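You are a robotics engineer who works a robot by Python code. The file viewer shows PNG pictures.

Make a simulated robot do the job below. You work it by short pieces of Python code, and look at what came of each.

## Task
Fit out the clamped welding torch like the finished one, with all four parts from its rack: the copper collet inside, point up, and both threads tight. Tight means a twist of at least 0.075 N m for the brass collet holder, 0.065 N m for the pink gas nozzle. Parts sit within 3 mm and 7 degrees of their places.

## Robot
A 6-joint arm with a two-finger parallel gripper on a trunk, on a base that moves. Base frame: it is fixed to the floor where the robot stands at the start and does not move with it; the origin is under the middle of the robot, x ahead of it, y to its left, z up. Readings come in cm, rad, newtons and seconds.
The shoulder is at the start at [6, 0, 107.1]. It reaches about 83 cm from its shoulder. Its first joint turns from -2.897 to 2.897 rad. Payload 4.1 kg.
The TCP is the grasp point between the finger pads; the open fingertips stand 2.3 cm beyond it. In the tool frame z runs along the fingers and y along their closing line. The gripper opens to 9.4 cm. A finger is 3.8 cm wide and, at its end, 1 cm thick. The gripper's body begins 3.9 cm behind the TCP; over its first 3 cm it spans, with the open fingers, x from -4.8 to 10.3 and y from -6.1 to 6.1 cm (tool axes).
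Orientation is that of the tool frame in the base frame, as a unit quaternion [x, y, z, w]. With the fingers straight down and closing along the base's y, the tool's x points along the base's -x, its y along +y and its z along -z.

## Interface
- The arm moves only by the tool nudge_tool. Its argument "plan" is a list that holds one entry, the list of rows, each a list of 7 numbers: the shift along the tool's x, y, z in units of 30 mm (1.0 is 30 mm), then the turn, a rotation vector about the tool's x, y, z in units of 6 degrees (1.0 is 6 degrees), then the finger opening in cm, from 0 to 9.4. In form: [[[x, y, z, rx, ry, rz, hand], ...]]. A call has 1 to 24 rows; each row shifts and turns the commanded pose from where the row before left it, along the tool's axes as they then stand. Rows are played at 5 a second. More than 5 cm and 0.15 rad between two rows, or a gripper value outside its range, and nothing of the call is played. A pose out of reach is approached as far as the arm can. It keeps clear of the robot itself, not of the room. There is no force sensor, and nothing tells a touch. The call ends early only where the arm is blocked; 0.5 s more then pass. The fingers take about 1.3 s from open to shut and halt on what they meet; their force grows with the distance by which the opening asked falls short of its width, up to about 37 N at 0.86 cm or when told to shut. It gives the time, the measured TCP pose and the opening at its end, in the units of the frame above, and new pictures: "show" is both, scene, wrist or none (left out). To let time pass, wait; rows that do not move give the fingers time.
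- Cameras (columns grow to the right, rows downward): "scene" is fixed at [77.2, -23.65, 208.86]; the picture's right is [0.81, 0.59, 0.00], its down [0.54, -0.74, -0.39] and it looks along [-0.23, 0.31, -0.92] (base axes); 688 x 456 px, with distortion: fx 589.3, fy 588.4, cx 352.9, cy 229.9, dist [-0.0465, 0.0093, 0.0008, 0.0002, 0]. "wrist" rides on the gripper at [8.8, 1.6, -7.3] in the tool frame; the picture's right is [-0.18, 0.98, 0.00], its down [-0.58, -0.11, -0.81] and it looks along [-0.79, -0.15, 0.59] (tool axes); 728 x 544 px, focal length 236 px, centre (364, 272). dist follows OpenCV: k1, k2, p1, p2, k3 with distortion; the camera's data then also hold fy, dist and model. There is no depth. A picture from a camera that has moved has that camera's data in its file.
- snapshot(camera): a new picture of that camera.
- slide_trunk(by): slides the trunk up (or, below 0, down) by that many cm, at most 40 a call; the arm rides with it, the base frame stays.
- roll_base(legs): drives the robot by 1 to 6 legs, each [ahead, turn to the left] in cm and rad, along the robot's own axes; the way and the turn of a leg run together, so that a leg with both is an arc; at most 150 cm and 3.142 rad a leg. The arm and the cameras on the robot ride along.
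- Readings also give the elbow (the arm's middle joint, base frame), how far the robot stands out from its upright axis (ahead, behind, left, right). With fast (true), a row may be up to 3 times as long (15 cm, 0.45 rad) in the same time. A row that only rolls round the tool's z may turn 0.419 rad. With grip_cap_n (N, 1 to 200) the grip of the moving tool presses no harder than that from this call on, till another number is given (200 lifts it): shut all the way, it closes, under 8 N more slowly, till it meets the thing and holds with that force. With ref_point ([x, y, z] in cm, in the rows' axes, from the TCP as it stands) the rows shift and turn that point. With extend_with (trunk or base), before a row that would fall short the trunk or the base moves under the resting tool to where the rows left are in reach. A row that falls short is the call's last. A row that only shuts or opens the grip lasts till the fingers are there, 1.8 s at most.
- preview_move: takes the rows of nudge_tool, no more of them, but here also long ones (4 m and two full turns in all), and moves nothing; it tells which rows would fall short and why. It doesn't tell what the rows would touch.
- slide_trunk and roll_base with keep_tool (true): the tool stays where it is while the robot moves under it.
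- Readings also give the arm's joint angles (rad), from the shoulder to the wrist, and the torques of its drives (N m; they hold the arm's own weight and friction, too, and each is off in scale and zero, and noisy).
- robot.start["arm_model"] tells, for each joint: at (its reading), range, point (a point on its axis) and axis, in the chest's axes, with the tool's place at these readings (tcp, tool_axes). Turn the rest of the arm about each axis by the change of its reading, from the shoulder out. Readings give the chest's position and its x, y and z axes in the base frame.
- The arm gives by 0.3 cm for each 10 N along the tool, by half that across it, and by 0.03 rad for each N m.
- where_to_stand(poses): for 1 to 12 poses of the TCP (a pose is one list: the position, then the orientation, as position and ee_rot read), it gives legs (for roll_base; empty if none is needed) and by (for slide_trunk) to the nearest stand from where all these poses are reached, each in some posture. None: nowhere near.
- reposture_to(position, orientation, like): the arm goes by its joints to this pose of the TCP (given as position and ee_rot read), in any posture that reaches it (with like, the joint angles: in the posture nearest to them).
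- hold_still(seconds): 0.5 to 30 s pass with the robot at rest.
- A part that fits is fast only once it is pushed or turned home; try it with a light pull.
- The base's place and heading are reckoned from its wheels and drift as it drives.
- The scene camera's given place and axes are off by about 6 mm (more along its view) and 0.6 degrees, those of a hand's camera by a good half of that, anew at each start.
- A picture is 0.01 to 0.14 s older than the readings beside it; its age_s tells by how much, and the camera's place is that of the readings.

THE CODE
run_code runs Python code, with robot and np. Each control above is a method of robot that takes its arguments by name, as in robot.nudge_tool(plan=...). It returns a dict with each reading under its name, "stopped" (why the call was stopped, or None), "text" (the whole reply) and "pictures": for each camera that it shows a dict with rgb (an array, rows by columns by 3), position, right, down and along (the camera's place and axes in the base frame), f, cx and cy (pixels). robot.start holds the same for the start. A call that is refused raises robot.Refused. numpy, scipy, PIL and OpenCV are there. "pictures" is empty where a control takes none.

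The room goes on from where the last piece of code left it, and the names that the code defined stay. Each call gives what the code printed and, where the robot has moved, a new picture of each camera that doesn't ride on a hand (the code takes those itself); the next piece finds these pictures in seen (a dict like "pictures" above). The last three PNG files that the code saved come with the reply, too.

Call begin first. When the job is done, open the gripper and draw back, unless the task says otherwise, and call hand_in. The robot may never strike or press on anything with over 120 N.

Request:
begin()

```text
The code runs in /workdir/runs/start0.
t: 0.0
position: [39.28, -16.67, 120.57]
ee_rot: [-0.001, 1.0, 0.0, 0.0]
width: 9.42
joint angles: [0.464, -0.009, 0.0, 1.688, 0.0, 1.464, -0.466]
joint torques: [-0.51, -8.96, -0.22, -7.23, 0.04, 0.03, 0.04]
elbow: [9.0, -1.18, 138.12]
trunk travel left (down, up): [-50.1, 8.9]
robot x, y, heading: [0.25, 0.22, -0.0]
stands out: [44.3, 25.5, 29.1, 26.8]
chest position: [0.06, -0.0, 107.07]
chest axes: [[1.0, 0.0, 0.0], [0.0, 1.0, 0.0], [0.0, 0.0, 1.0]]
at 0 s; pictures: scene
```

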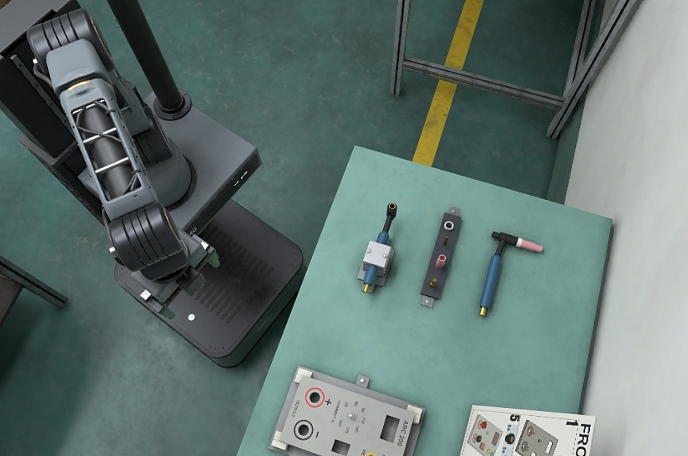

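```python
import pprint
from PIL import Image
s=robot.start
for k,v in s.items():
    if k=='pictures':
        for c,p in v.items():
            print(c,{kk:(vv if kk!='rgb' else vv.shape) for kk,vv in p.items()})
    else: print(k, v)
im=Image.fromarray(s['pictures']['scene']['rgb'])
im.crop((340,180,560,340)).resize((1320,960),Image.LANCZOS).save('a.png')
r=robot.snapshot(camera='wrist')
print(r.keys())
p=r['pictures']['wrist']
print({kk:(vv if kk!='rgb' else vv.shape) for kk,vv in p.items()})
Image.fromarray(p['rgb']).save('w.png')
```

```text
stopped None
text t: 0.0
position: [39.28, -16.67, 120.57]
ee_rot: [-0.001, 1.0, 0.0, 0.0]
width: 9.42
joint angles: [0.464, -0.009, 0.0, 1.688, 0.0, 1.464, -0.466]
joint torques: [-0.51, -8.96, -0.22, -7.23, 0.04, 0.03, 0.04]
elbow: [9.0, -1.18, 138.12]
trunk travel left (down, up): [-50.1, 8.9]
robot x, y, heading: [0.25, 0.22, -0.0]
stands out: [44.3, 25.5, 29.1, 26.8]
chest position: [0.06, -0.0, 107.07]
chest axes: [[1.0, 0.0, 0.0], [0.0, 1.0, 0.0], [0.0, 0.0, 1.0]]
t 0.0
position [39.28, -16.67, 120.57]
ee_rot [-0.001, 1.0, 0.0, 0.0]
width 9.42
joint angles [0.464, -0.009, 0.0, 1.688, 0.0, 1.464, -0.466]
joint torques [-0.51, -8.96, -0.22, -7.23, 0.04, 0.03, 0.04]
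elbow [9.0, -1.18, 138.12]
trunk travel left (down, up) [-50.1, 8.9]
robot x, y, heading [0.25, 0.22, -0.0]
stands out [44.3, 25.5, 29.1, 26.8]
chest position [0.06, -0.0, 107.07]
chest axes [[1.0, 0.0, 0.0], [0.0, 1.0, 0.0], [0.0, 0.0, 1.0]]
scene {'position': array([ 77.2 , -23.65, 208.86]), 'right': array([0.8068, 0.5908, 0.    ]), 'down': array([ 0.5444, -0.7435, -0.3885]), 'along': array([-0.2295,  0.3135, -0.9214]), 'f': 589.3, 'cx': 352.9, 'cy': 229.9, 'fy': 588.4, 'dist': array([-0.0465,  0.0093,  0.0008,  0.0002,  0.    ]), 'model': 'radial', 'age_s': 0.028, 'rgb': (456, 688, 3)}
wrist {'position': array([ 30.54, -14.98, 127.91]), 'right': array([1.833e-01, 9.830e-01, 3.000e-04]), 'down': array([ 0.5804, -0.1086,  0.807 ]), 'along': array([ 0.7934, -0.1477, -0.5905]), 'f': 236.3, 'cx': 364.0, 'cy': 272.0, 'age_s': 0.037, 'rgb': (544, 728, 3)}
arm_model {'at': [0.46496, -0.00925, 0.0, 1.68704, 0.00017, 1.46363, -0.46565], 'range': [[-2.86234, 2.86234], [-1.46608, 2.05949], [0.0, 0.0], [0.03491, 2.56563], [-2.86234, 2.86234], [-2.00713, 2.00713], [-3.00197, 3.00197]], 'point': [[6.0, 0.0, -16.08], [6.0, 0.0, 0.01], [5.92, 0.04, 9.37], [8.98, -1.5, 31.26], [18.91, -6.48, 33.71], [39.26, -16.69, 31.26], [39.26, -16.69, 24.26]], 'axis': [[0.0, 0.0, -1.0], [0.4484, 0.8938, 0.0], [0.0, 0.0, 0.0], [0.4484, 0.8938, 0.0], [0.8887, -0.4459, -0.1069], [0.4484, 0.8938, 0.0001], [0.0001, 0.0001, -1.0]], 'slides': [False, False, False, False, False, False, False], 'tcp': [39.27, -16.69, 13.56], 'tool_axes': [[-1.0, -0.0006, -0.0001], [-0.0006, 1.0, 0.0001], [0.0001, 0.0001, -1.0]]}
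dict_keys(['stopped', 'text', 'taken', 'pictures'])
{'position': array([ 30.54, -14.98, 127.91]), 'right': array([1.833e-01, 9.830e-01, 3.000e-04]), 'down': array([ 0.5804, -0.1086,  0.807 ]), 'along': array([ 0.7934, -0.1477, -0.5905]), 'f': 236.3, 'cx': 364.0, 'cy': 272.0, 'age_s': 0.037, 'rgb': (544, 728, 3)}
at 0 s; pictures: a.png, w.png
```

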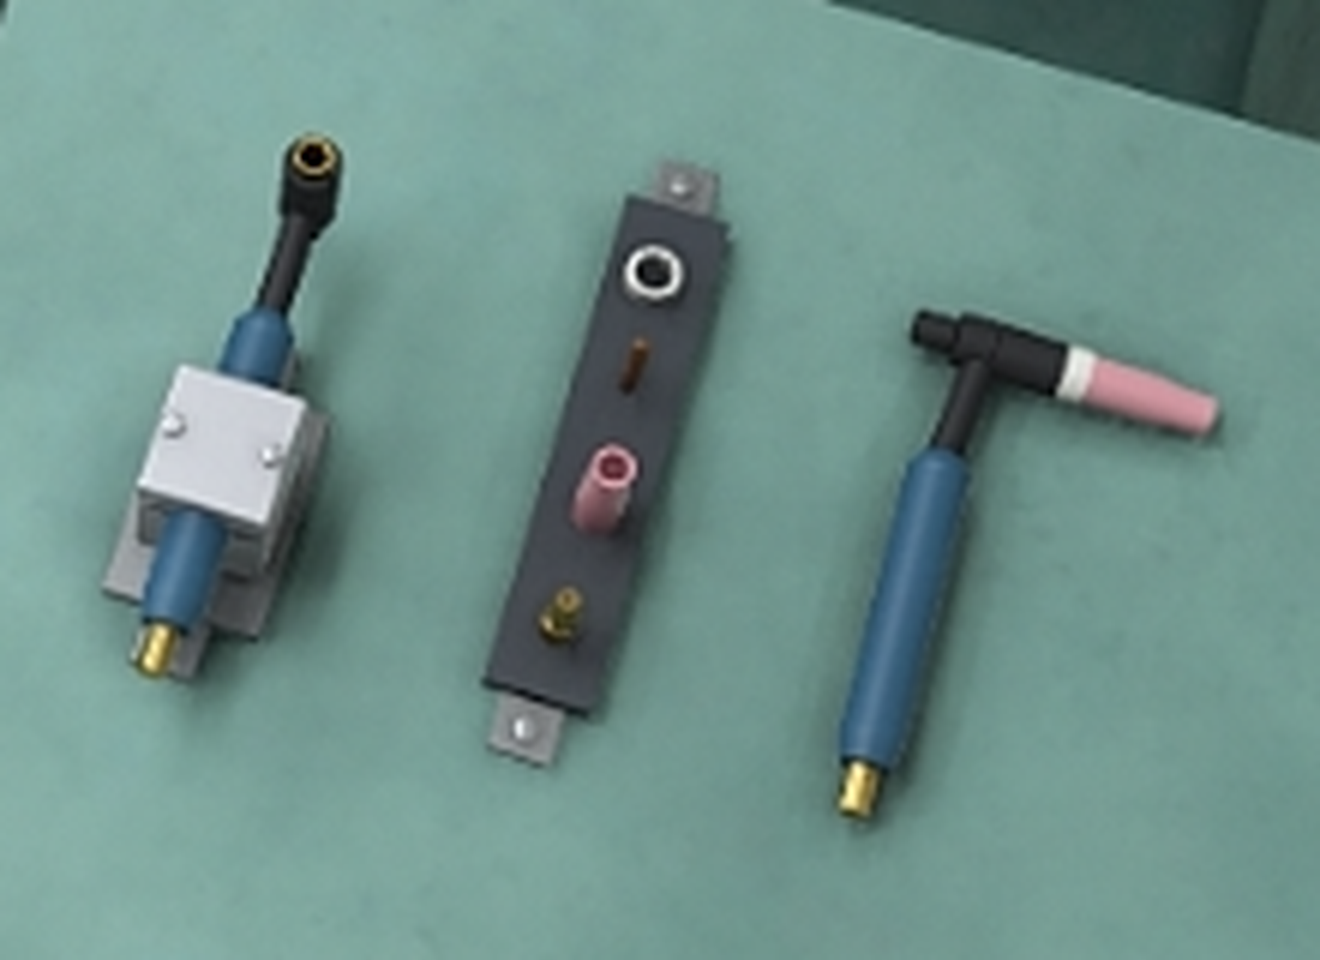

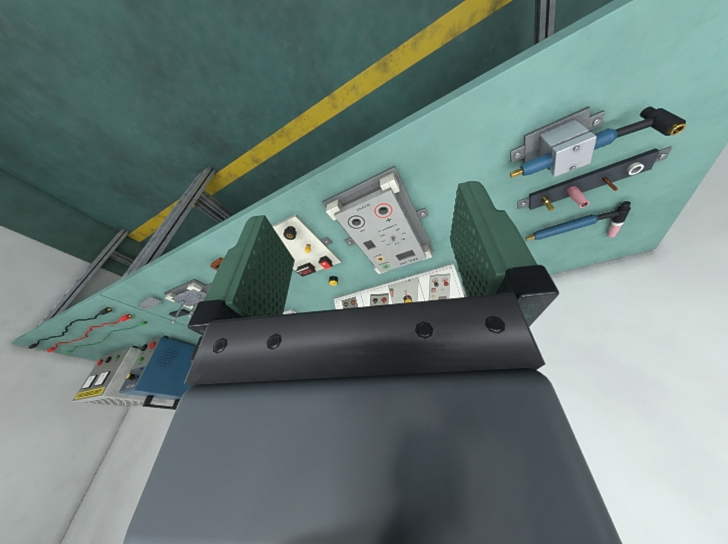

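```python
import cv2, time
from scipy.spatial.transform import Rotation as Rot
np.set_printoptions(precision=3,suppress=True,linewidth=160)
def ray(p,u,v):
    if 'dist' in p:
        K=np.array([[p['f'],0,p['cx']],[0,p.get('fy',p['f']),p['cy']],[0,0,1]])
        x,y=cv2.undistortPoints(np.array([[[u,v]]],float),K,np.array(p['dist']))[0,0]
    else:
        x,y=(u-p['cx'])/p['f'],(v-p['cy'])/p['f']
    d=x*np.array(p['right'])+y*np.array(p['down'])+np.array(p['along'])
    return np.array(p['position'],float),d/np.linalg.norm(d)
def proj(p,X):
    X=np.atleast_2d(X)-p['position']
    c=np.stack([X@p['right'],X@p['down'],X@p['along']],1)
    x=c[:,0]/c[:,2];y=c[:,1]/c[:,2]
    if 'dist' in p:
        k1,k2,p1,p2,k3=p['dist'];r2=x*x+y*y;g=1+k1*r2+k2*r2**2+k3*r2**3
        x,y=x*g+2*p1*x*y+p2*(r2+2*x*x),y*g+p1*(r2+2*y*y)+2*p2*x*y
    return np.stack([p['f']*x+p['cx'],p.get('fy',p['f'])*y+p['cy']],1).squeeze()
def tri(obs):
    A=np.zeros((3,3));b=np.zeros(3);R=[]
    for p,u,v in obs:
        o,d=ray(p,u,v);M=np.eye(3)-np.outer(d,d);A+=M;b+=M@o;R.append((o,M))
    X=np.linalg.solve(A,b)
    return X,np.array([np.linalg.norm(M@(X-o)) for o,M in R])
def onz(p,u,v,z):
    o,d=ray(p,u,v);return o+d*(z-o[2])/d[2]
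def crop(p,box,k=4,name='a.png',grid=0):
    from PIL import ImageDraw
    im=Image.fromarray(p['rgb']).crop(box).resize(((box[2]-box[0])*k,(box[3]-box[1])*k),Image.BICUBIC)
    if grid:
        d=ImageDraw.Draw(im)
        for x in range(-(-box[0]//grid)*grid,box[2],grid):
            X=(x-box[0]+.5)*k;d.line([(X,0),(X,8)],fill=(255,255,0));d.text((X+2,8),str(x),fill=(255,255,0))
        for y in range(-(-box[1]//grid)*grid,box[3],grid):
            Y=(y-box[1]+.5)*k;d.line([(0,Y),(8,Y)],fill=(255,255,0));d.text((10,Y-5),str(y),fill=(255,255,0))
    if name: im.save(name)
    return im
S0=robot.start['scene'];W0=p
def sc(x,y): return (S0,340+x/6-.5,180+y/6-.5)
for n,a,b in [('head',sc(315,156),(678,129)),('ring',sc(654,272),(636,169)),('collet',sc(640,345),(617,190)),('nozzle',sc(614,466),(584,204)),('holder',sc(569,600),(552,208)),('screwA',sc(680,186),(663,155)),('screwB',sc(523,727),(523,204))]:
    print(n,*tri([a,(W0,*b)]))
crop(W0,(490,80,710,260),6,'a.png',20)
```

```text
Traceback (most recent call last):
  File "code2", line 40, in <module>
    S0=robot.start['scene'];W0=p
       ~~~~~~~~~~~^^^^^^^^^
KeyError: 'scene'
at 0 s; pictures: none, as the robot has not moved
```

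```python
S0=robot.start['pictures']['scene'];W0=r['pictures']['wrist']
def sc(x,y): return (S0,340+x/6-.5,180+y/6-.5)
for n,a,b in [('head',sc(315,156),(678,129)),('ring',sc(654,272),(636,169)),('collet',sc(640,345),(617,190)),('nozzle',sc(614,466),(584,204)),('holder',sc(569,600),(552,208)),('screwA',sc(680,186),(663,155)),('screwB',sc(523,727),(523,204))]:
    print(n,*tri([a,(W0,*b)]))
crop(W0,(490,80,710,260),6,'a.png',20)
```

```text
head [52.264 24.756 93.475] [0.549 0.549]
ring [63.735 31.411 86.149] [0.568 0.568]
collet [65.218 27.174 89.54 ] [0.503 0.503]
nozzle [67.063 22.339 90.164] [0.566 0.566]
holder [68.349 17.709 88.768] [0.501 0.501]
screwA [62.466 35.65  84.906] [0.555 0.555]
screwB [69.364 13.855 85.283] [0.541 0.541]
at 0 s; pictures: a.png
```

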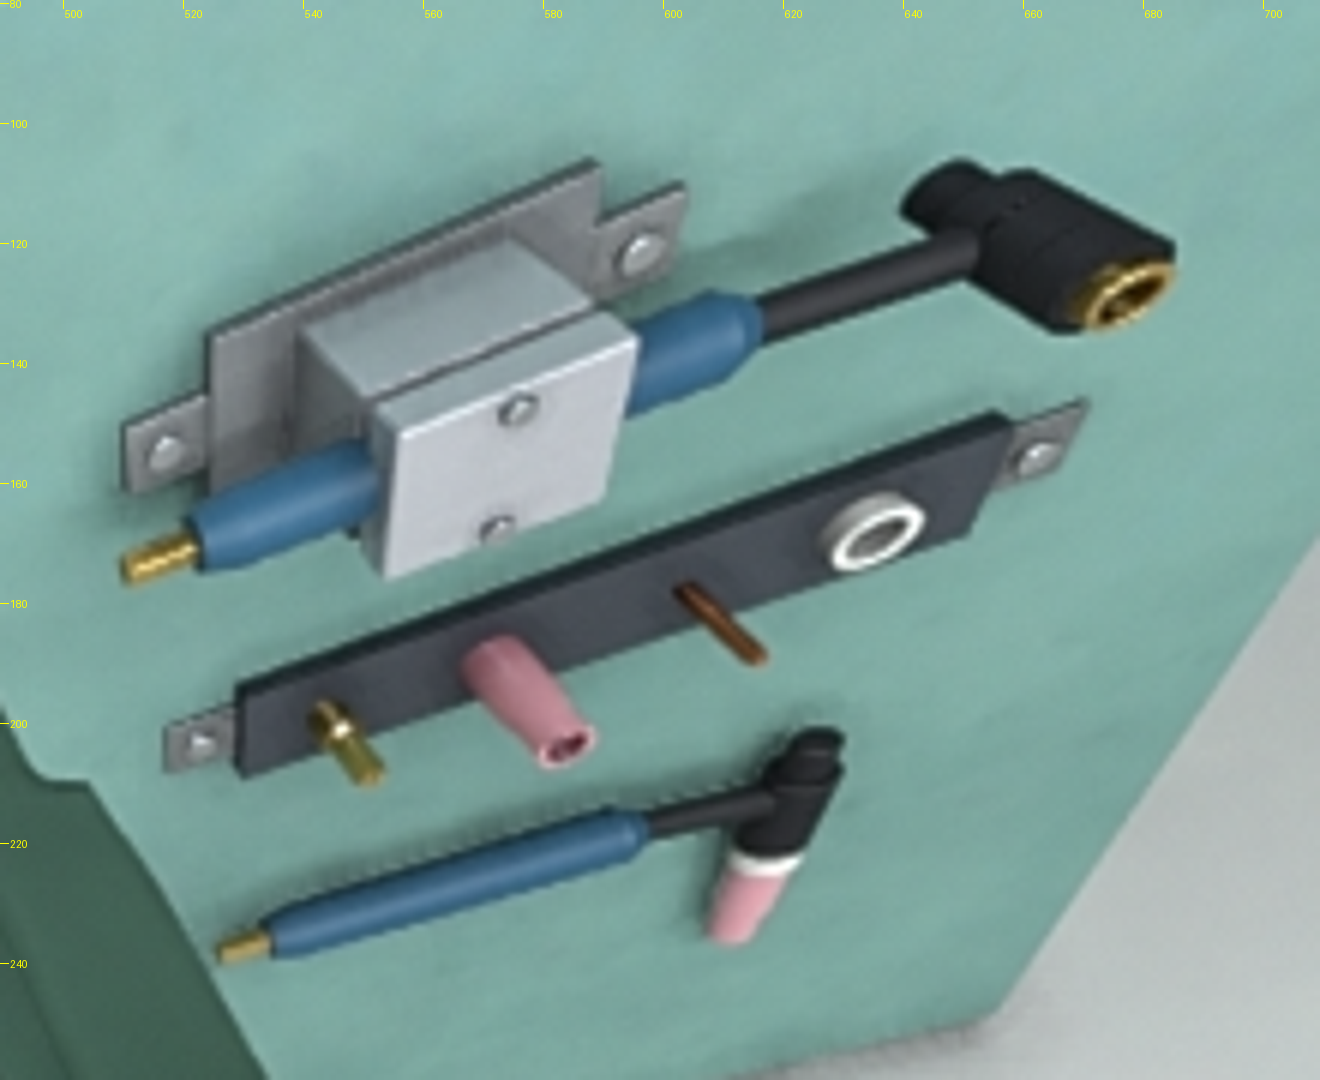

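```python
for n,u,v,z in [('corner',355,146,85),('edge',237,456,85),('corner2',612,218,85),('chest box fr',261,160,88),('chest box fl',200,232,88),('base1',304,262,25),('base2',232,362,25),('fin tip',543,249,85.7),('fin cap',493,234,85.7),('clamp',378,254,92),('welder',300,368,90)]:
    print(n,onz(S0,u,v,z))
def quat_yaw(a):
    # tool straight down; a = base heading of tool x axis
    R=np.array([[np.cos(a),np.sin(a),0],[np.sin(a),-np.cos(a),0],[0,0,-1]])
    return R
print(quat_yaw(np.pi), Rot.from_matrix(quat_yaw(np.pi)).as_quat())
q=Rot.from_matrix(quat_yaw(np.deg2rad(107))).as_quat().tolist()
poses=[[63.7,31.4,88]+q,[68.3,17.7,89]+q,[52.3,24.8,96]+q,[52.3,24.8,108]+q,[72,25,100]+q]
try:
    print(robot.where_to_stand(poses=poses))
except Exception as e: print(e)
crop(S0,(0,0,400,456),3,'a.png',50)
```

```text
corner [33.667 36.677 85.   ]
edge [ 56.55  -34.225  85.   ]
corner2 [93.079 56.462 85.   ]
chest box fr [19.141 19.121 88.   ]
chest box fl [19.886 -3.075 88.   ]
base1 [25.165 20.02  25.   ]
base2 [ 27.446 -19.228  25.   ]
fin tip [83.749 39.744 85.7  ]
fin cap [72.743 36.21  85.7  ]
clamp [55.652 14.777 92.   ]
welder [ 56.774 -13.627  90.   ]
[[-1.  0.  0.]
 [ 0.  1.  0.]
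 [ 0.  0. -1.]] [0. 1. 0. 0.]
{'stopped': None, 'text': 'legs: [[22.5, 0.0], [0.0, 0.262]]\nby: 0.0', 'legs': [[22.5, 0.0], [0.0, 0.262]], 'by': 0.0, 'pictures': {}}
at 0 s; pictures: scene, a.png
```

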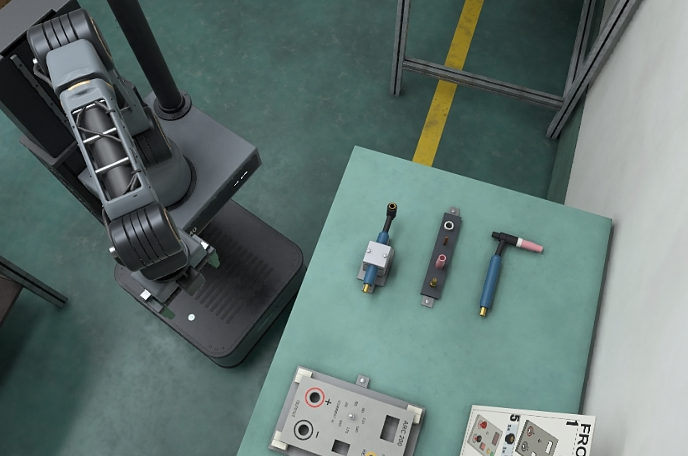

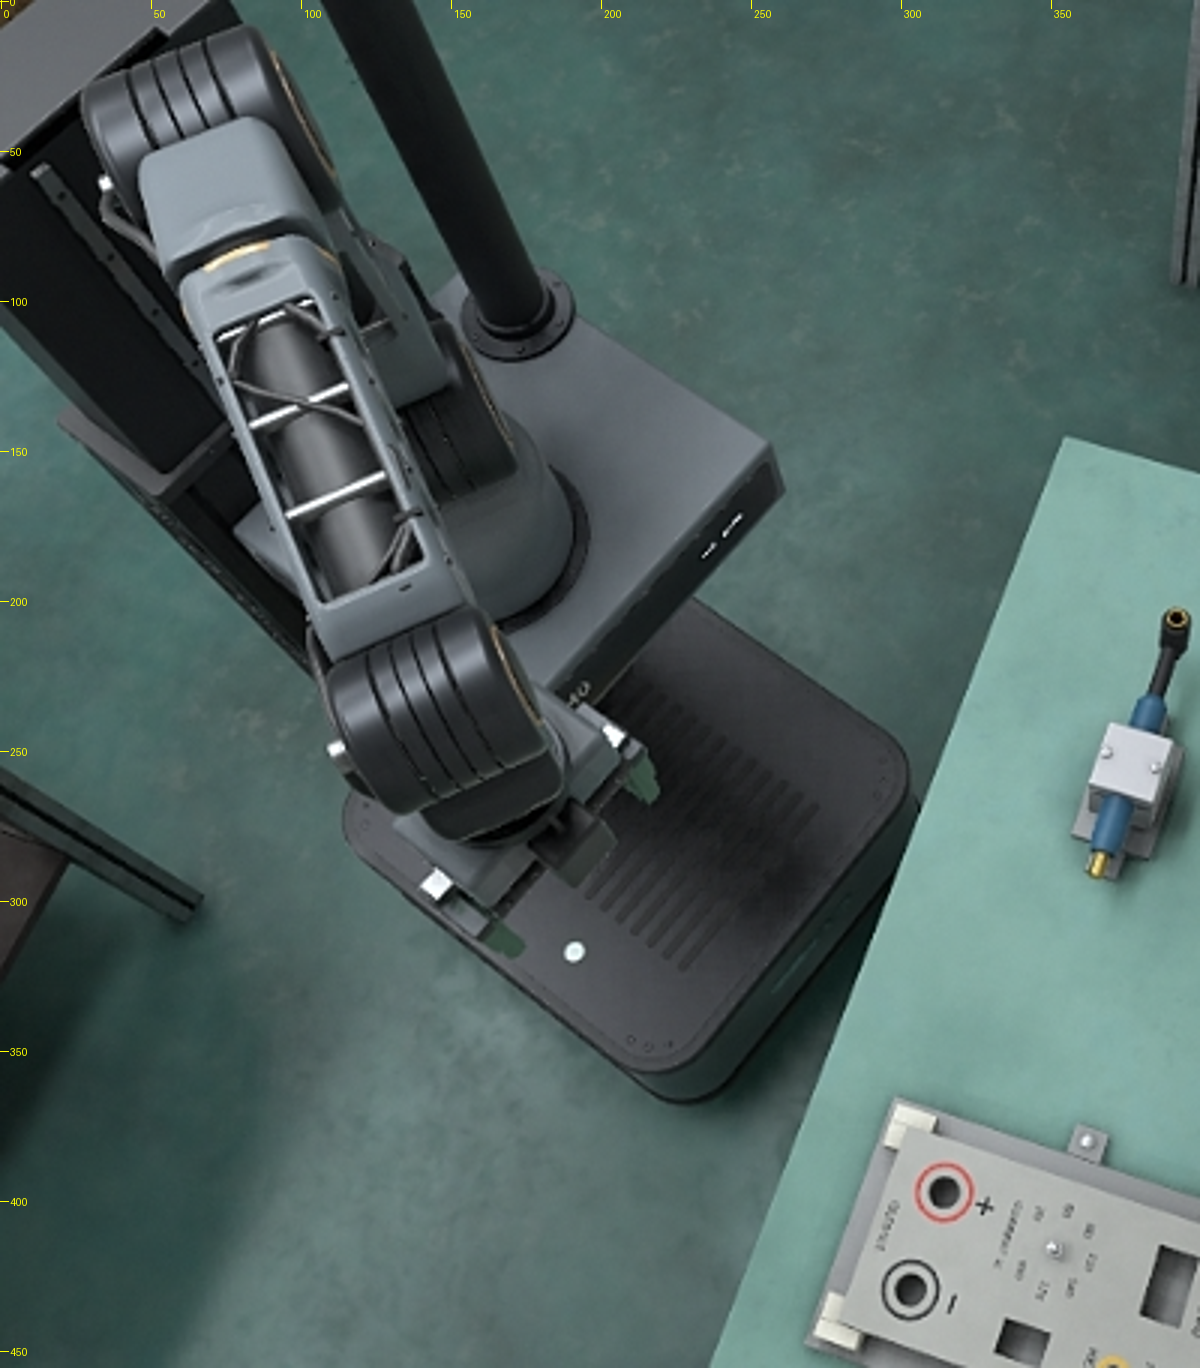

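```python
r=robot.roll_base(legs=[[0,0.31],[14,0]])
print(r['text'])
```

```text
t: 2.5
position: [56.3, 0.94, 120.66]
ee_rot: [-0.158, 0.987, 0.0, 0.0]
width: 9.42
joint angles: [0.466, -0.01, 0.0, 1.689, 0.0, 1.463, -0.466]
joint torques: [-0.46, -8.72, -0.31, -7.06, 0.06, 0.05, 0.06]
elbow: [22.69, 5.98, 138.31]
trunk travel left (down, up): [-50.1, 8.9]
robot x, y, heading: [13.42, 4.61, 0.313]
stands out: [44.3, 25.5, 29.1, 26.8]
chest position: [13.8, 4.46, 106.98]
chest axes: [[0.9504, 0.311, -0.0006], [-0.311, 0.9504, 0.0], [0.0006, 0.0002, 1.0]]
at 3 s; pictures: scene
```

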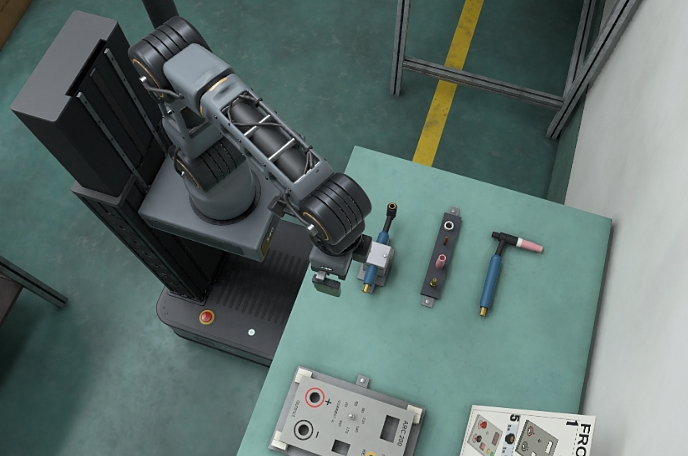

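```python
ST={'last':r,'hand':9.4}
LOG=[]
def pose(r=None):
    r=r or ST['last']
    return np.array(r['position'],float),Rot.from_quat(r['ee_rot']).as_matrix()
def Ry(deg): return quat_yaw(np.deg2rad(deg))
def yaw_of(R): return np.rad2deg(np.arctan2(R[1,0],R[0,0]))%360
def tilt_of(R): return np.rad2deg(R[:2,2])
def mkrows(p0,R0,p1,R1,hand,step=2.0,astep=0.12,n=None,spin=0):
    rv=Rot.from_matrix(R0.T@R1).as_rotvec()
    if n is None:
        n=max(1,int(np.ceil(np.linalg.norm(p1-p0)/step)),int(np.ceil(np.linalg.norm(rv)/astep)))
    rows=[];R=R0.copy();d=(p1-p0)/n;dR=Rot.from_rotvec(rv/n).as_matrix()
    for i in range(n):
        rows.append([*(R.T@d/3.0),*(np.rad2deg(rv/n)/6.0),hand]);R=R@dR
    return [[float(x) for x in row] for row in rows]
def play(rows,show='none',**kw):
    for i in range(0,len(rows),24):
        last=i+24>=len(rows)
        r=robot.nudge_tool(plan=[rows[i:i+24]],show=show if last else 'none',**kw)
        ST['last']=r;ST['hand']=rows[min(i+23,len(rows)-1)][6];LOG.append({k:v for k,v in r.items() if k!='pictures'})
        if r['stopped']:
            print('STOPPED',r['stopped']);break
    return r
def rep(r=None):
    r=r or ST['last'];p,R=pose(r)
    print('t %.1f pos'%r['t'],p,'yaw %.1f'%yaw_of(R),'tilt',tilt_of(R),'w',r['width'],'j7',r['joint angles'][6],'tq',r['joint torques'],'chest z',r['chest position'][2])
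def goto(p1,R1=None,hand=None,step=2.0,astep=0.12,show='none',**kw):
    p0,R0=pose()
    if R1 is None: R1=R0
    if np.isscalar(R1): R1=Ry(R1)
    if hand is None: hand=ST['hand']
    r=play(mkrows(p0,R0,np.array(p1,float),R1,hand,step,astep),show=show,**kw)
    return r
PICS={}
def snap(name,save=True):
    p=robot.snapshot(camera='wrist')['pictures']['wrist']
    p['tcp'],p['R']=pose();p['width']=ST['last']['width'];p['q']=ST['last']['joint angles']
    PICS[name]=p
    if save: Image.fromarray(p['rgb']).resize((1456,1088),Image.BICUBIC).save(name+'.png')
    return p
goto([64,24,110],198);rep()
goto([65,24.3,96],198);rep()
p=snap('v1')
```

```text
t 5.8 pos [ 63.6   23.87 110.12] yaw 198.1 tilt [ 0.018 -0.113] w 9.42 j7 0.061 tq [-0.03, -13.44, -0.3, -6.88, 0.13, 0.09, 0.0] chest z 107.15
t 7.8 pos [65.24 24.47 95.74] yaw 198.2 tilt [0. 0.] w 9.42 j7 0.058 tq [-0.31, -15.56, -0.35, -5.9, 0.05, -0.05, 0.01] chest z 107.15
at 8 s; pictures: scene, v1.png
```

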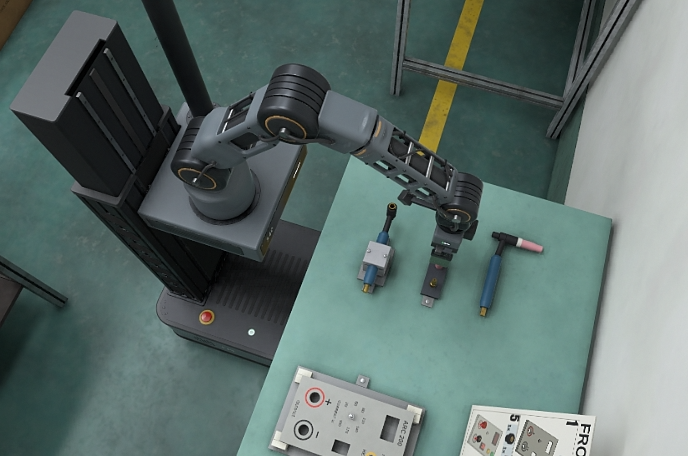

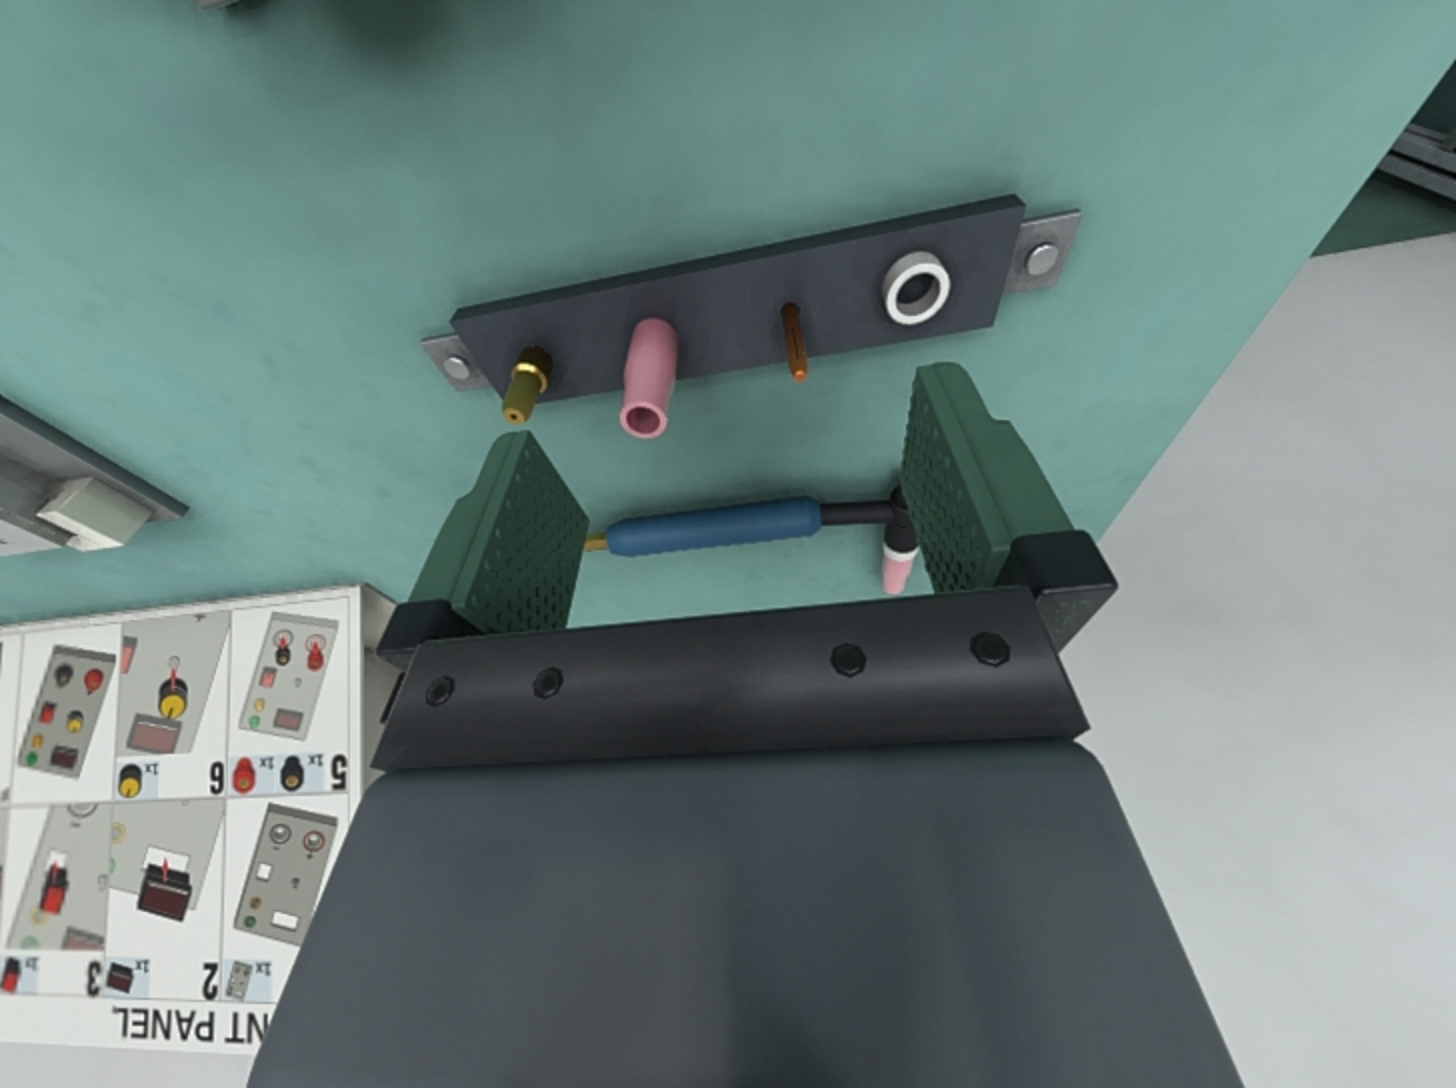

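```python
AM=robot.start['arm_model']
def fk(q):
    p=np.array(AM['tcp'],float);R=np.array(AM['tool_axes'],float).T
    for i in range(6,-1,-1):
        ax=np.array(AM['axis'][i],float)
        if np.linalg.norm(ax)==0: continue
        M=Rot.from_rotvec(ax/np.linalg.norm(ax)*(q[i]-AM['at'][i])).as_matrix();c=np.array(AM['point'][i])
        p=c+M@(p-c);R=M@R
    return p,R
def full(r):
    p,R=fk(r['joint angles']);C=np.array(r['chest axes']).T
    print('t',r['t'],'pos',r['position'],r['ee_rot'],'fk',p,'fkw',C@p+r['chest position'],'chest',r['chest position'],'base',r['robot x, y, heading'],r['joint angles'],r['joint torques'][6],r['trunk travel left (down, up)'])
for l in LOG: full(l)
def shift(a,b,box):
    A=cv2.cvtColor(a['rgb'],cv2.COLOR_RGB2GRAY).astype(np.float32);B=cv2.cvtColor(b['rgb'],cv2.COLOR_RGB2GRAY).astype(np.float32)
    x0,y0,x1,y1=box;T=A[y0:y1,x0:x1]
    res=cv2.matchTemplate(B,T,cv2.TM_CCOEFF_NORMED);_,_,_,l=cv2.minMaxLoc(res)
    W=np.array([[1,0,l[0]],[0,1,l[1]]],np.float32)
    try: _,W=cv2.findTransformECC(T,B,W,cv2.MOTION_TRANSLATION,(3,100,1e-5),None,3)
    except Exception as e: pass
    return np.array([W[0,2]-x0,W[1,2]-y0])
p0=PICS['v1']
for k,rows in enumerate([[[0,0,0,0,0,0,9.4]],[[0,0,0,0,0,0,9.4]],[[0,0,-.5,0,0,0,9.4],[0,0,.5,0,0,0,9.4]],[[0,.5,0,0,0,0,9.4],[0,-.5,0,0,0,0,9.4]],[[0,-.5,0,0,0,0,9.4],[0,.5,0,0,0,0,9.4]],[[.5,0,0,0,0,0,9.4],[-.5,0,0,0,0,0,9.4]],[[-.5,0,0,0,0,0,9.4],[.5,0,0,0,0,0,9.4]],[[0,0,0,0,0,0,9.4]]]):
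    r=play(rows);full(r);p=snap('t%d'%k,False);print('    shift',shift(p0,p,(435,120,482,168)),shift(p0,p,(245,168,282,213)),p['position'])
crop(p0,(240,115,490,230),6,'a.png',20)
```

```text
t 5.8 pos [63.6, 23.87, 110.12] [-0.157, 0.988, -0.001, 0.0] fk [53.527  2.765  3.071] fkw [ 63.761  23.92  110.232] chest [13.75, 4.64, 107.15] base [13.4, 4.6, 0.313] [-0.059, 0.363, 0.0, 1.527, -0.002, 1.251, 0.061] 0.0 [-50.1, 8.9]
t 7.8 pos [65.24, 24.47, 95.74] [-0.158, 0.987, 0.0, 0.0] fk [ 55.184   2.848 -11.254] fkw [65.313 24.524 95.902] chest [13.75, 4.65, 107.15] base [13.4, 4.6, 0.313] [-0.058, 0.586, 0.0, 1.637, 0.0, 0.918, 0.058] 0.01 [-50.1, 8.9]
t 8.1 pos [65.24, 24.45, 95.7] [-0.158, 0.987, 0.0, 0.0] fk [ 55.149   2.846 -11.312] fkw [65.288 24.52  95.838] chest [13.76, 4.66, 107.15] base [13.4, 4.6, 0.313] [-0.058, 0.586, 0.0, 1.639, 0.0, 0.916, 0.058] 0.02 [-50.1, 8.9]
    shift [0.543 0.237] [0.202 0.309] [ 56.4   23.25 103.03]
t 8.4 pos [65.24, 24.44, 95.7] [-0.158, 0.987, 0.0, 0.0] fk [ 55.149   2.846 -11.312] fkw [65.298 24.52  95.838] chest [13.77, 4.66, 107.15] base [13.4, 4.6, 0.313] [-0.058, 0.586, 0.0, 1.639, 0.0, 0.916, 0.058] 0.07 [-50.1, 8.9]
    shift [0.552 0.225] [0.235 0.293] [ 56.4   23.25 103.03]
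t 9.3 pos [65.21, 24.44, 95.7] [-0.158, 0.987, 0.0, 0.0] fk [ 55.149   2.846 -11.312] fkw [65.279 24.512 95.844] chest [13.75, 4.65, 107.15] base [13.4, 4.6, 0.313] [-0.058, 0.586, 0.0, 1.639, 0.0, 0.916, 0.058] 0.04 [-50.1, 8.9]
    shift [0.375 0.635] [0.371 0.623] [ 56.37  23.25 103.04]
t 10.1 pos [65.36, 24.36, 95.91] [-0.158, 0.987, 0.0, 0.0] fk [ 55.166   2.748 -11.204] fkw [65.336 24.454 95.939] chest [13.76, 4.69, 107.15] base [13.4, 4.6, 0.313] [-0.056, 0.585, 0.0, 1.637, 0.0, 0.92, 0.054] 0.09 [-50.1, 8.9]
    shift [ 0.95  -1.237] [ 1.314 -1.126] [ 56.42  23.21 103.21]
t 11.0 pos [65.28, 24.3, 96.02] [-0.158, 0.987, 0.0, 0.0] fk [ 55.021   2.74  -11.054] fkw [65.209 24.353 96.096] chest [13.77, 4.63, 107.15] base [13.4, 4.6, 0.313] [-0.056, 0.579, 0.0, 1.642, 0.0, 0.922, 0.056] 0.04 [-50.1, 8.9]
    shift [ 1.266 -0.653] [ 3.419 -1.115] [ 56.34  22.89 103.43]
t 11.9 pos [65.18, 24.22, 95.94] [-0.158, 0.987, 0.0, 0.0] fk [ 55.082   2.744 -11.164] fkw [65.231 24.379 96.008] chest [13.73, 4.64, 107.15] base [13.4, 4.6, 0.313] [-0.056, 0.583, 0.0, 1.639, 0.0, 0.922, 0.056] 0.0 [-50.1, 8.9]
    shift [ 1.274 -0.981] [ 2.577 -1.185] [ 56.43  23.   103.28]
t 12.7 pos [65.3, 24.47, 95.97] [-0.158, 0.987, 0.0, 0.0] fk [ 55.23    2.851 -11.117] fkw [65.401 24.559 96.01 ] chest [13.8, 4.67, 107.15] base [13.4, 4.6, 0.313] [-0.058, 0.585, 0.0, 1.634, 0.0, 0.922, 0.058] 0.0 [-50.1, 8.9]
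    shift [ 0.215 -2.678] [ 0.245 -2.44 ] [ 56.45  23.2  103.26]
t 12.9 pos [65.27, 24.46, 95.99] [-0.158, 0.987, 0.0, 0.0] fk [ 55.219   2.85  -11.167] fkw [65.364 24.546 95.983] chest [13.77, 4.66, 107.15] base [13.4, 4.6, 0.313] [-0.058, 0.586, 0.0, 1.634, 0.0, 0.922, 0.058] 0.04 [-50.1, 8.9]
    shift [ 0.176 -2.45 ] [ 0.482 -2.283] [ 56.43  23.19 103.28]
at 13 s; pictures: scene, a.png
```

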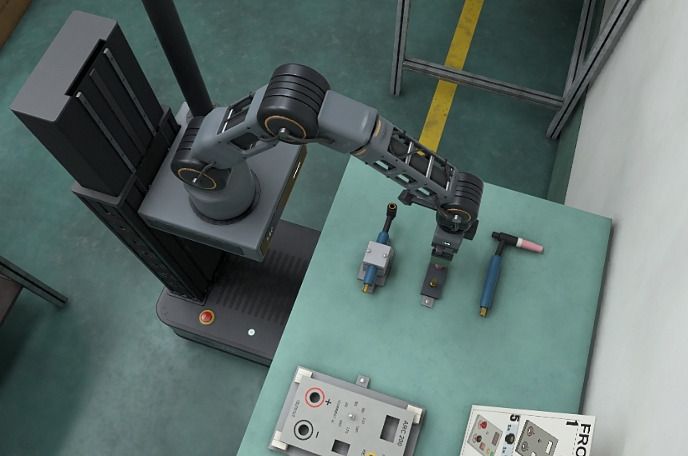

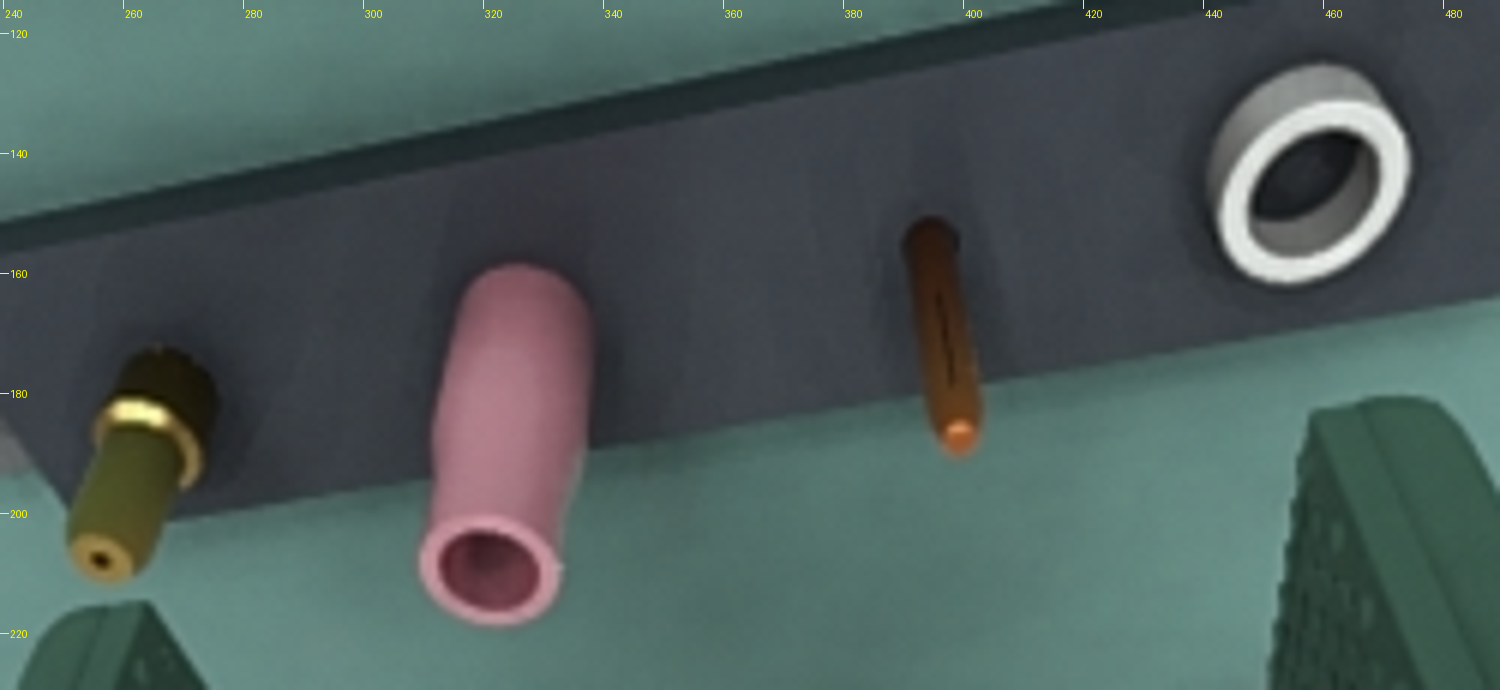

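```python
Xr=onz(p0,458,146,86.3);Xh=onz(p0,263,188,87);Xs=onz(p0,520,129,85);Xp=onz(p0,140,378,85)
def camtool(p):
    C=np.stack([p['right'],p['down'],p['along']],1)
    return p['R'].T@(p['position']-p['tcp']),p['R'].T@C
t0,C0=camtool(p0)
print(t0,C0)
for k in range(8):
    p=PICS['t%d'%k];t,C=camtool(p)
    q=dict(p);q['position']=p['tcp']+p['R']@t0;CC=p['R']@C0;q['right'],q['down'],q['along']=CC.T
    m=np.r_[shift(p0,p,(435,120,482,168)),shift(p0,p,(245,168,282,213)),shift(p0,p,(110,310,170,375))]
    X=np.array([Xr,Xh,Xp])
    print(k,t,np.rad2deg(Rot.from_matrix(C@C0.T).as_rotvec()),'age',p['age_s'])
    print('   meas',m,'\n   cam ',(proj(p,X)-proj(p0,X)).ravel(),'\n   tcp ',(proj(q,X)-proj(p0,X)).ravel(), 'body',shift(p0,p,(410,315,520,350)))
```

```text
[ 8.779  1.632 -7.34 ] [[-0.186 -0.581 -0.792]
 [ 0.983 -0.109 -0.151]
 [ 0.001 -0.806  0.591]]
0 [ 8.773  1.619 -7.33 ] [-0.004 -0.018 -0.006] age 0.039
   meas [ 0.543  0.237  0.202  0.309 -0.062  0.296] 
   cam  [ 0.626  0.165  0.147  0.231 -0.063  0.12 ] 
   tcp  [ 0.409  0.322  0.136  0.338 -0.002  0.13 ] body [ 0.006 -0.009]
1 [ 8.77   1.629 -7.33 ] [-0.003 -0.013 -0.007] age 0.04
   meas [ 0.552  0.225  0.235  0.293 -0.039  0.264] 
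   cam  [ 0.616  0.199  0.156  0.245 -0.058  0.126] 
   tcp  [0.545 0.341 0.27  0.352 0.031 0.131] body [-0.    -0.017]
2 [ 8.77   1.629 -7.34 ] [-0.004 -0.005 -0.002] age 0.026
   meas [0.375 0.635 0.371 0.623 0.145 0.372] 
   cam  [0.397 0.601 0.291 0.546 0.04  0.15 ] 
   tcp  [0.351 0.777 0.351 0.689 0.087 0.151] body [-0.002 -0.032]
3 [ 8.852  1.698 -7.3  ] [-0.055  0.027 -0.1  ] age 0.029
   meas [ 0.95  -1.237  1.314 -1.126  0.762 -0.75 ] 
   cam  [ 0.22  -0.912  0.8   -1.178 -0.593 -0.112] 
   tcp  [ 1.705 -2.736  1.698 -2.488  0.418 -0.615] body [-0.015 -0.004]
4 [ 8.933  1.451 -7.41 ] [-0.104 -0.053 -0.037] age 0.032
   meas [ 1.266 -0.653  3.419 -1.115  2.54  -1.645] 
   cam  [ 3.203 -1.182  5.803 -1.613  1.343 -0.76 ] 
   tcp  [ 1.626 -2.214  3.054 -2.329  0.946 -0.905] body [ 0.023 -0.007]
5 [ 8.694  1.572 -7.34 ] [ 0.056  0.021 -0.117] age 0.035
   meas [ 1.274 -0.981  2.577 -1.185  1.767 -1.206] 
   cam  [ 3.384 -1.148  4.157 -1.75   0.438 -0.911] 
   tcp  [ 2.331 -0.057  4.115 -0.487  1.258 -0.574] body [-0.005 -0.018]
6 [ 8.804  1.556 -7.29 ] [ 0.007 -0.107 -0.036] age 0.037
   meas [ 0.215 -2.678  0.245 -2.44   0.253 -1.422] 
   cam  [ 0.833 -2.5    1.261 -2.471  0.315 -1.109] 
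   tcp  [-0.384 -2.486  0.588 -2.429  0.273 -0.775] body [0.018 0.003]
7 [ 8.795  1.553 -7.29 ] [ 0.004 -0.094 -0.038] age 0.021
   meas [ 0.176 -2.45   0.482 -2.283  0.364 -1.372] 
   cam  [ 0.747 -2.262  1.508 -2.321  0.374 -1.089] 
   tcp  [-0.507 -2.168  0.866 -2.228  0.395 -0.818] body [ 0.013 -0.005]
at 13 s; pictures: none, as the robot has not moved
```

```python
def roll(deg,hand=None,dz=0,per=22.5,**kw):
    # positive = clockwise seen from above; dz in cm along tool z (down)
    hand=ST['hand'] if hand is None else hand
    n=max(1,int(np.ceil(abs(deg)/per-1e-9)))
    return play([[0,0,dz/3/n,0,0,deg/6/n,hand]]*n,**kw)
goto([66.0,25.0,95.8],198);rep()
roll(-150);rep()
for k in range(11):
    if k: roll(30)
    robot.hold_still(seconds=0.5)
    snap('a%d'%k,False);rep()
def sheet(names,box=(0,0,728,330),cols=3,k=1,name='a.png'):
    w,h=(box[2]-box[0])*k,(box[3]-box[1])*k;w=int(w);h=int(h)
    rows=-(-len(names)//cols);S=Image.new('RGB',(w*cols,h*rows))
    for i,n in enumerate(names):
        S.paste(Image.fromarray(PICS[n]['rgb']).crop(box).resize((w,h),Image.BICUBIC),((i%cols)*w,(i//cols)*h))
    S.save(name)
sheet(['a%d'%k for k in range(11)],cols=2)
```

```text
t 13.6 pos [65.96 24.83 95.8 ] yaw 197.6 tilt [ 0.018 -0.113] w 9.42 j7 0.072 tq [-0.61, -15.17, -0.19, -6.39, 0.07, 0.11, 0.01] chest z 107.15
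t 15.5 pos [65.97 24.75 95.92] yaw 348.3 tilt [-0.126 -0.102] w 9.42 j7 -2.555 tq [-0.8, -15.51, -0.15, -6.38, 0.03, 0.08, 0.05] chest z 107.15
t 15.5 pos [65.97 24.75 95.92] yaw 348.3 tilt [-0.126 -0.102] w 9.42 j7 -2.555 tq [-0.8, -15.51, -0.15, -6.38, 0.03, 0.08, 0.05] chest z 107.15
t 16.7 pos [65.96 24.76 95.9 ] yaw 317.4 tilt [-0.107  0.042] w 9.42 j7 -2.023 tq [-0.53, -15.66, -0.17, -6.04, -0.01, 0.04, 0.0] chest z 107.15
t 18.2 pos [66.01 24.8  95.94] yaw 287.8 tilt [-0.185  0.135] w 9.42 j7 -1.503 tq [-0.38, -16.01, -0.12, -6.51, 0.04, 0.1, 0.1] chest z 107.15
t 19.5 pos [65.96 24.94 95.74] yaw 257.5 tilt [0. 0.] w 9.42 j7 -0.976 tq [-0.69, -15.01, -0.28, -6.13, 0.03, -0.04, 0.01] chest z 107.15
t 20.7 pos [65.93 24.94 95.68] yaw 227.6 tilt [0.105 0.046] w 9.42 j7 -0.452 tq [-0.73, -15.99, -0.3, -6.0, 0.08, 0.03, 0.01] chest z 107.15
t 22.0 pos [65.96 24.93 95.73] yaw 197.7 tilt [0.096 0.131] w 9.42 j7 0.072 tq [-0.43, -15.59, -0.13, -6.1, 0.06, 0.05, 0.03] chest z 107.15
t 23.2 pos [66.03 25.04 95.63] yaw 167.4 tilt [0. 0.] w 9.42 j7 0.599 tq [-0.39, -15.63, -0.16, -6.23, 0.14, 0.03, -0.03] chest z 107.15
t 24.5 pos [66.04 25.05 95.61] yaw 137.8 tilt [-0.041 -0.107] w 9.42 j7 1.119 tq [-0.41, -15.55, -0.1, -6.06, 0.06, 0.0, 0.08] chest z 107.15
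t 26.0 pos [65.94 24.8  95.78] yaw 108.0 tilt [-0.042 -0.253] w 9.42 j7 1.641 tq [-0.23, -16.08, -0.08, -6.12, 0.07, -0.06, 0.07] chest z 107.15
t 27.2 pos [65.94 24.82 95.76] yaw 77.7 tilt [-0.089 -0.072] w 9.42 j7 2.164 tq [-0.66, -15.6, -0.2, -6.43, 0.07, 0.0, 0.03] chest z 107.15
t 28.6 pos [65.94 24.83 95.81] yaw 47.8 tilt [-0.105 -0.046] w 9.42 j7 2.686 tq [-0.6, -15.88, -0.08, -6.24, 0.09, -0.04, 0.11] chest z 107.15
at 29 s; pictures: scene, a.png
```

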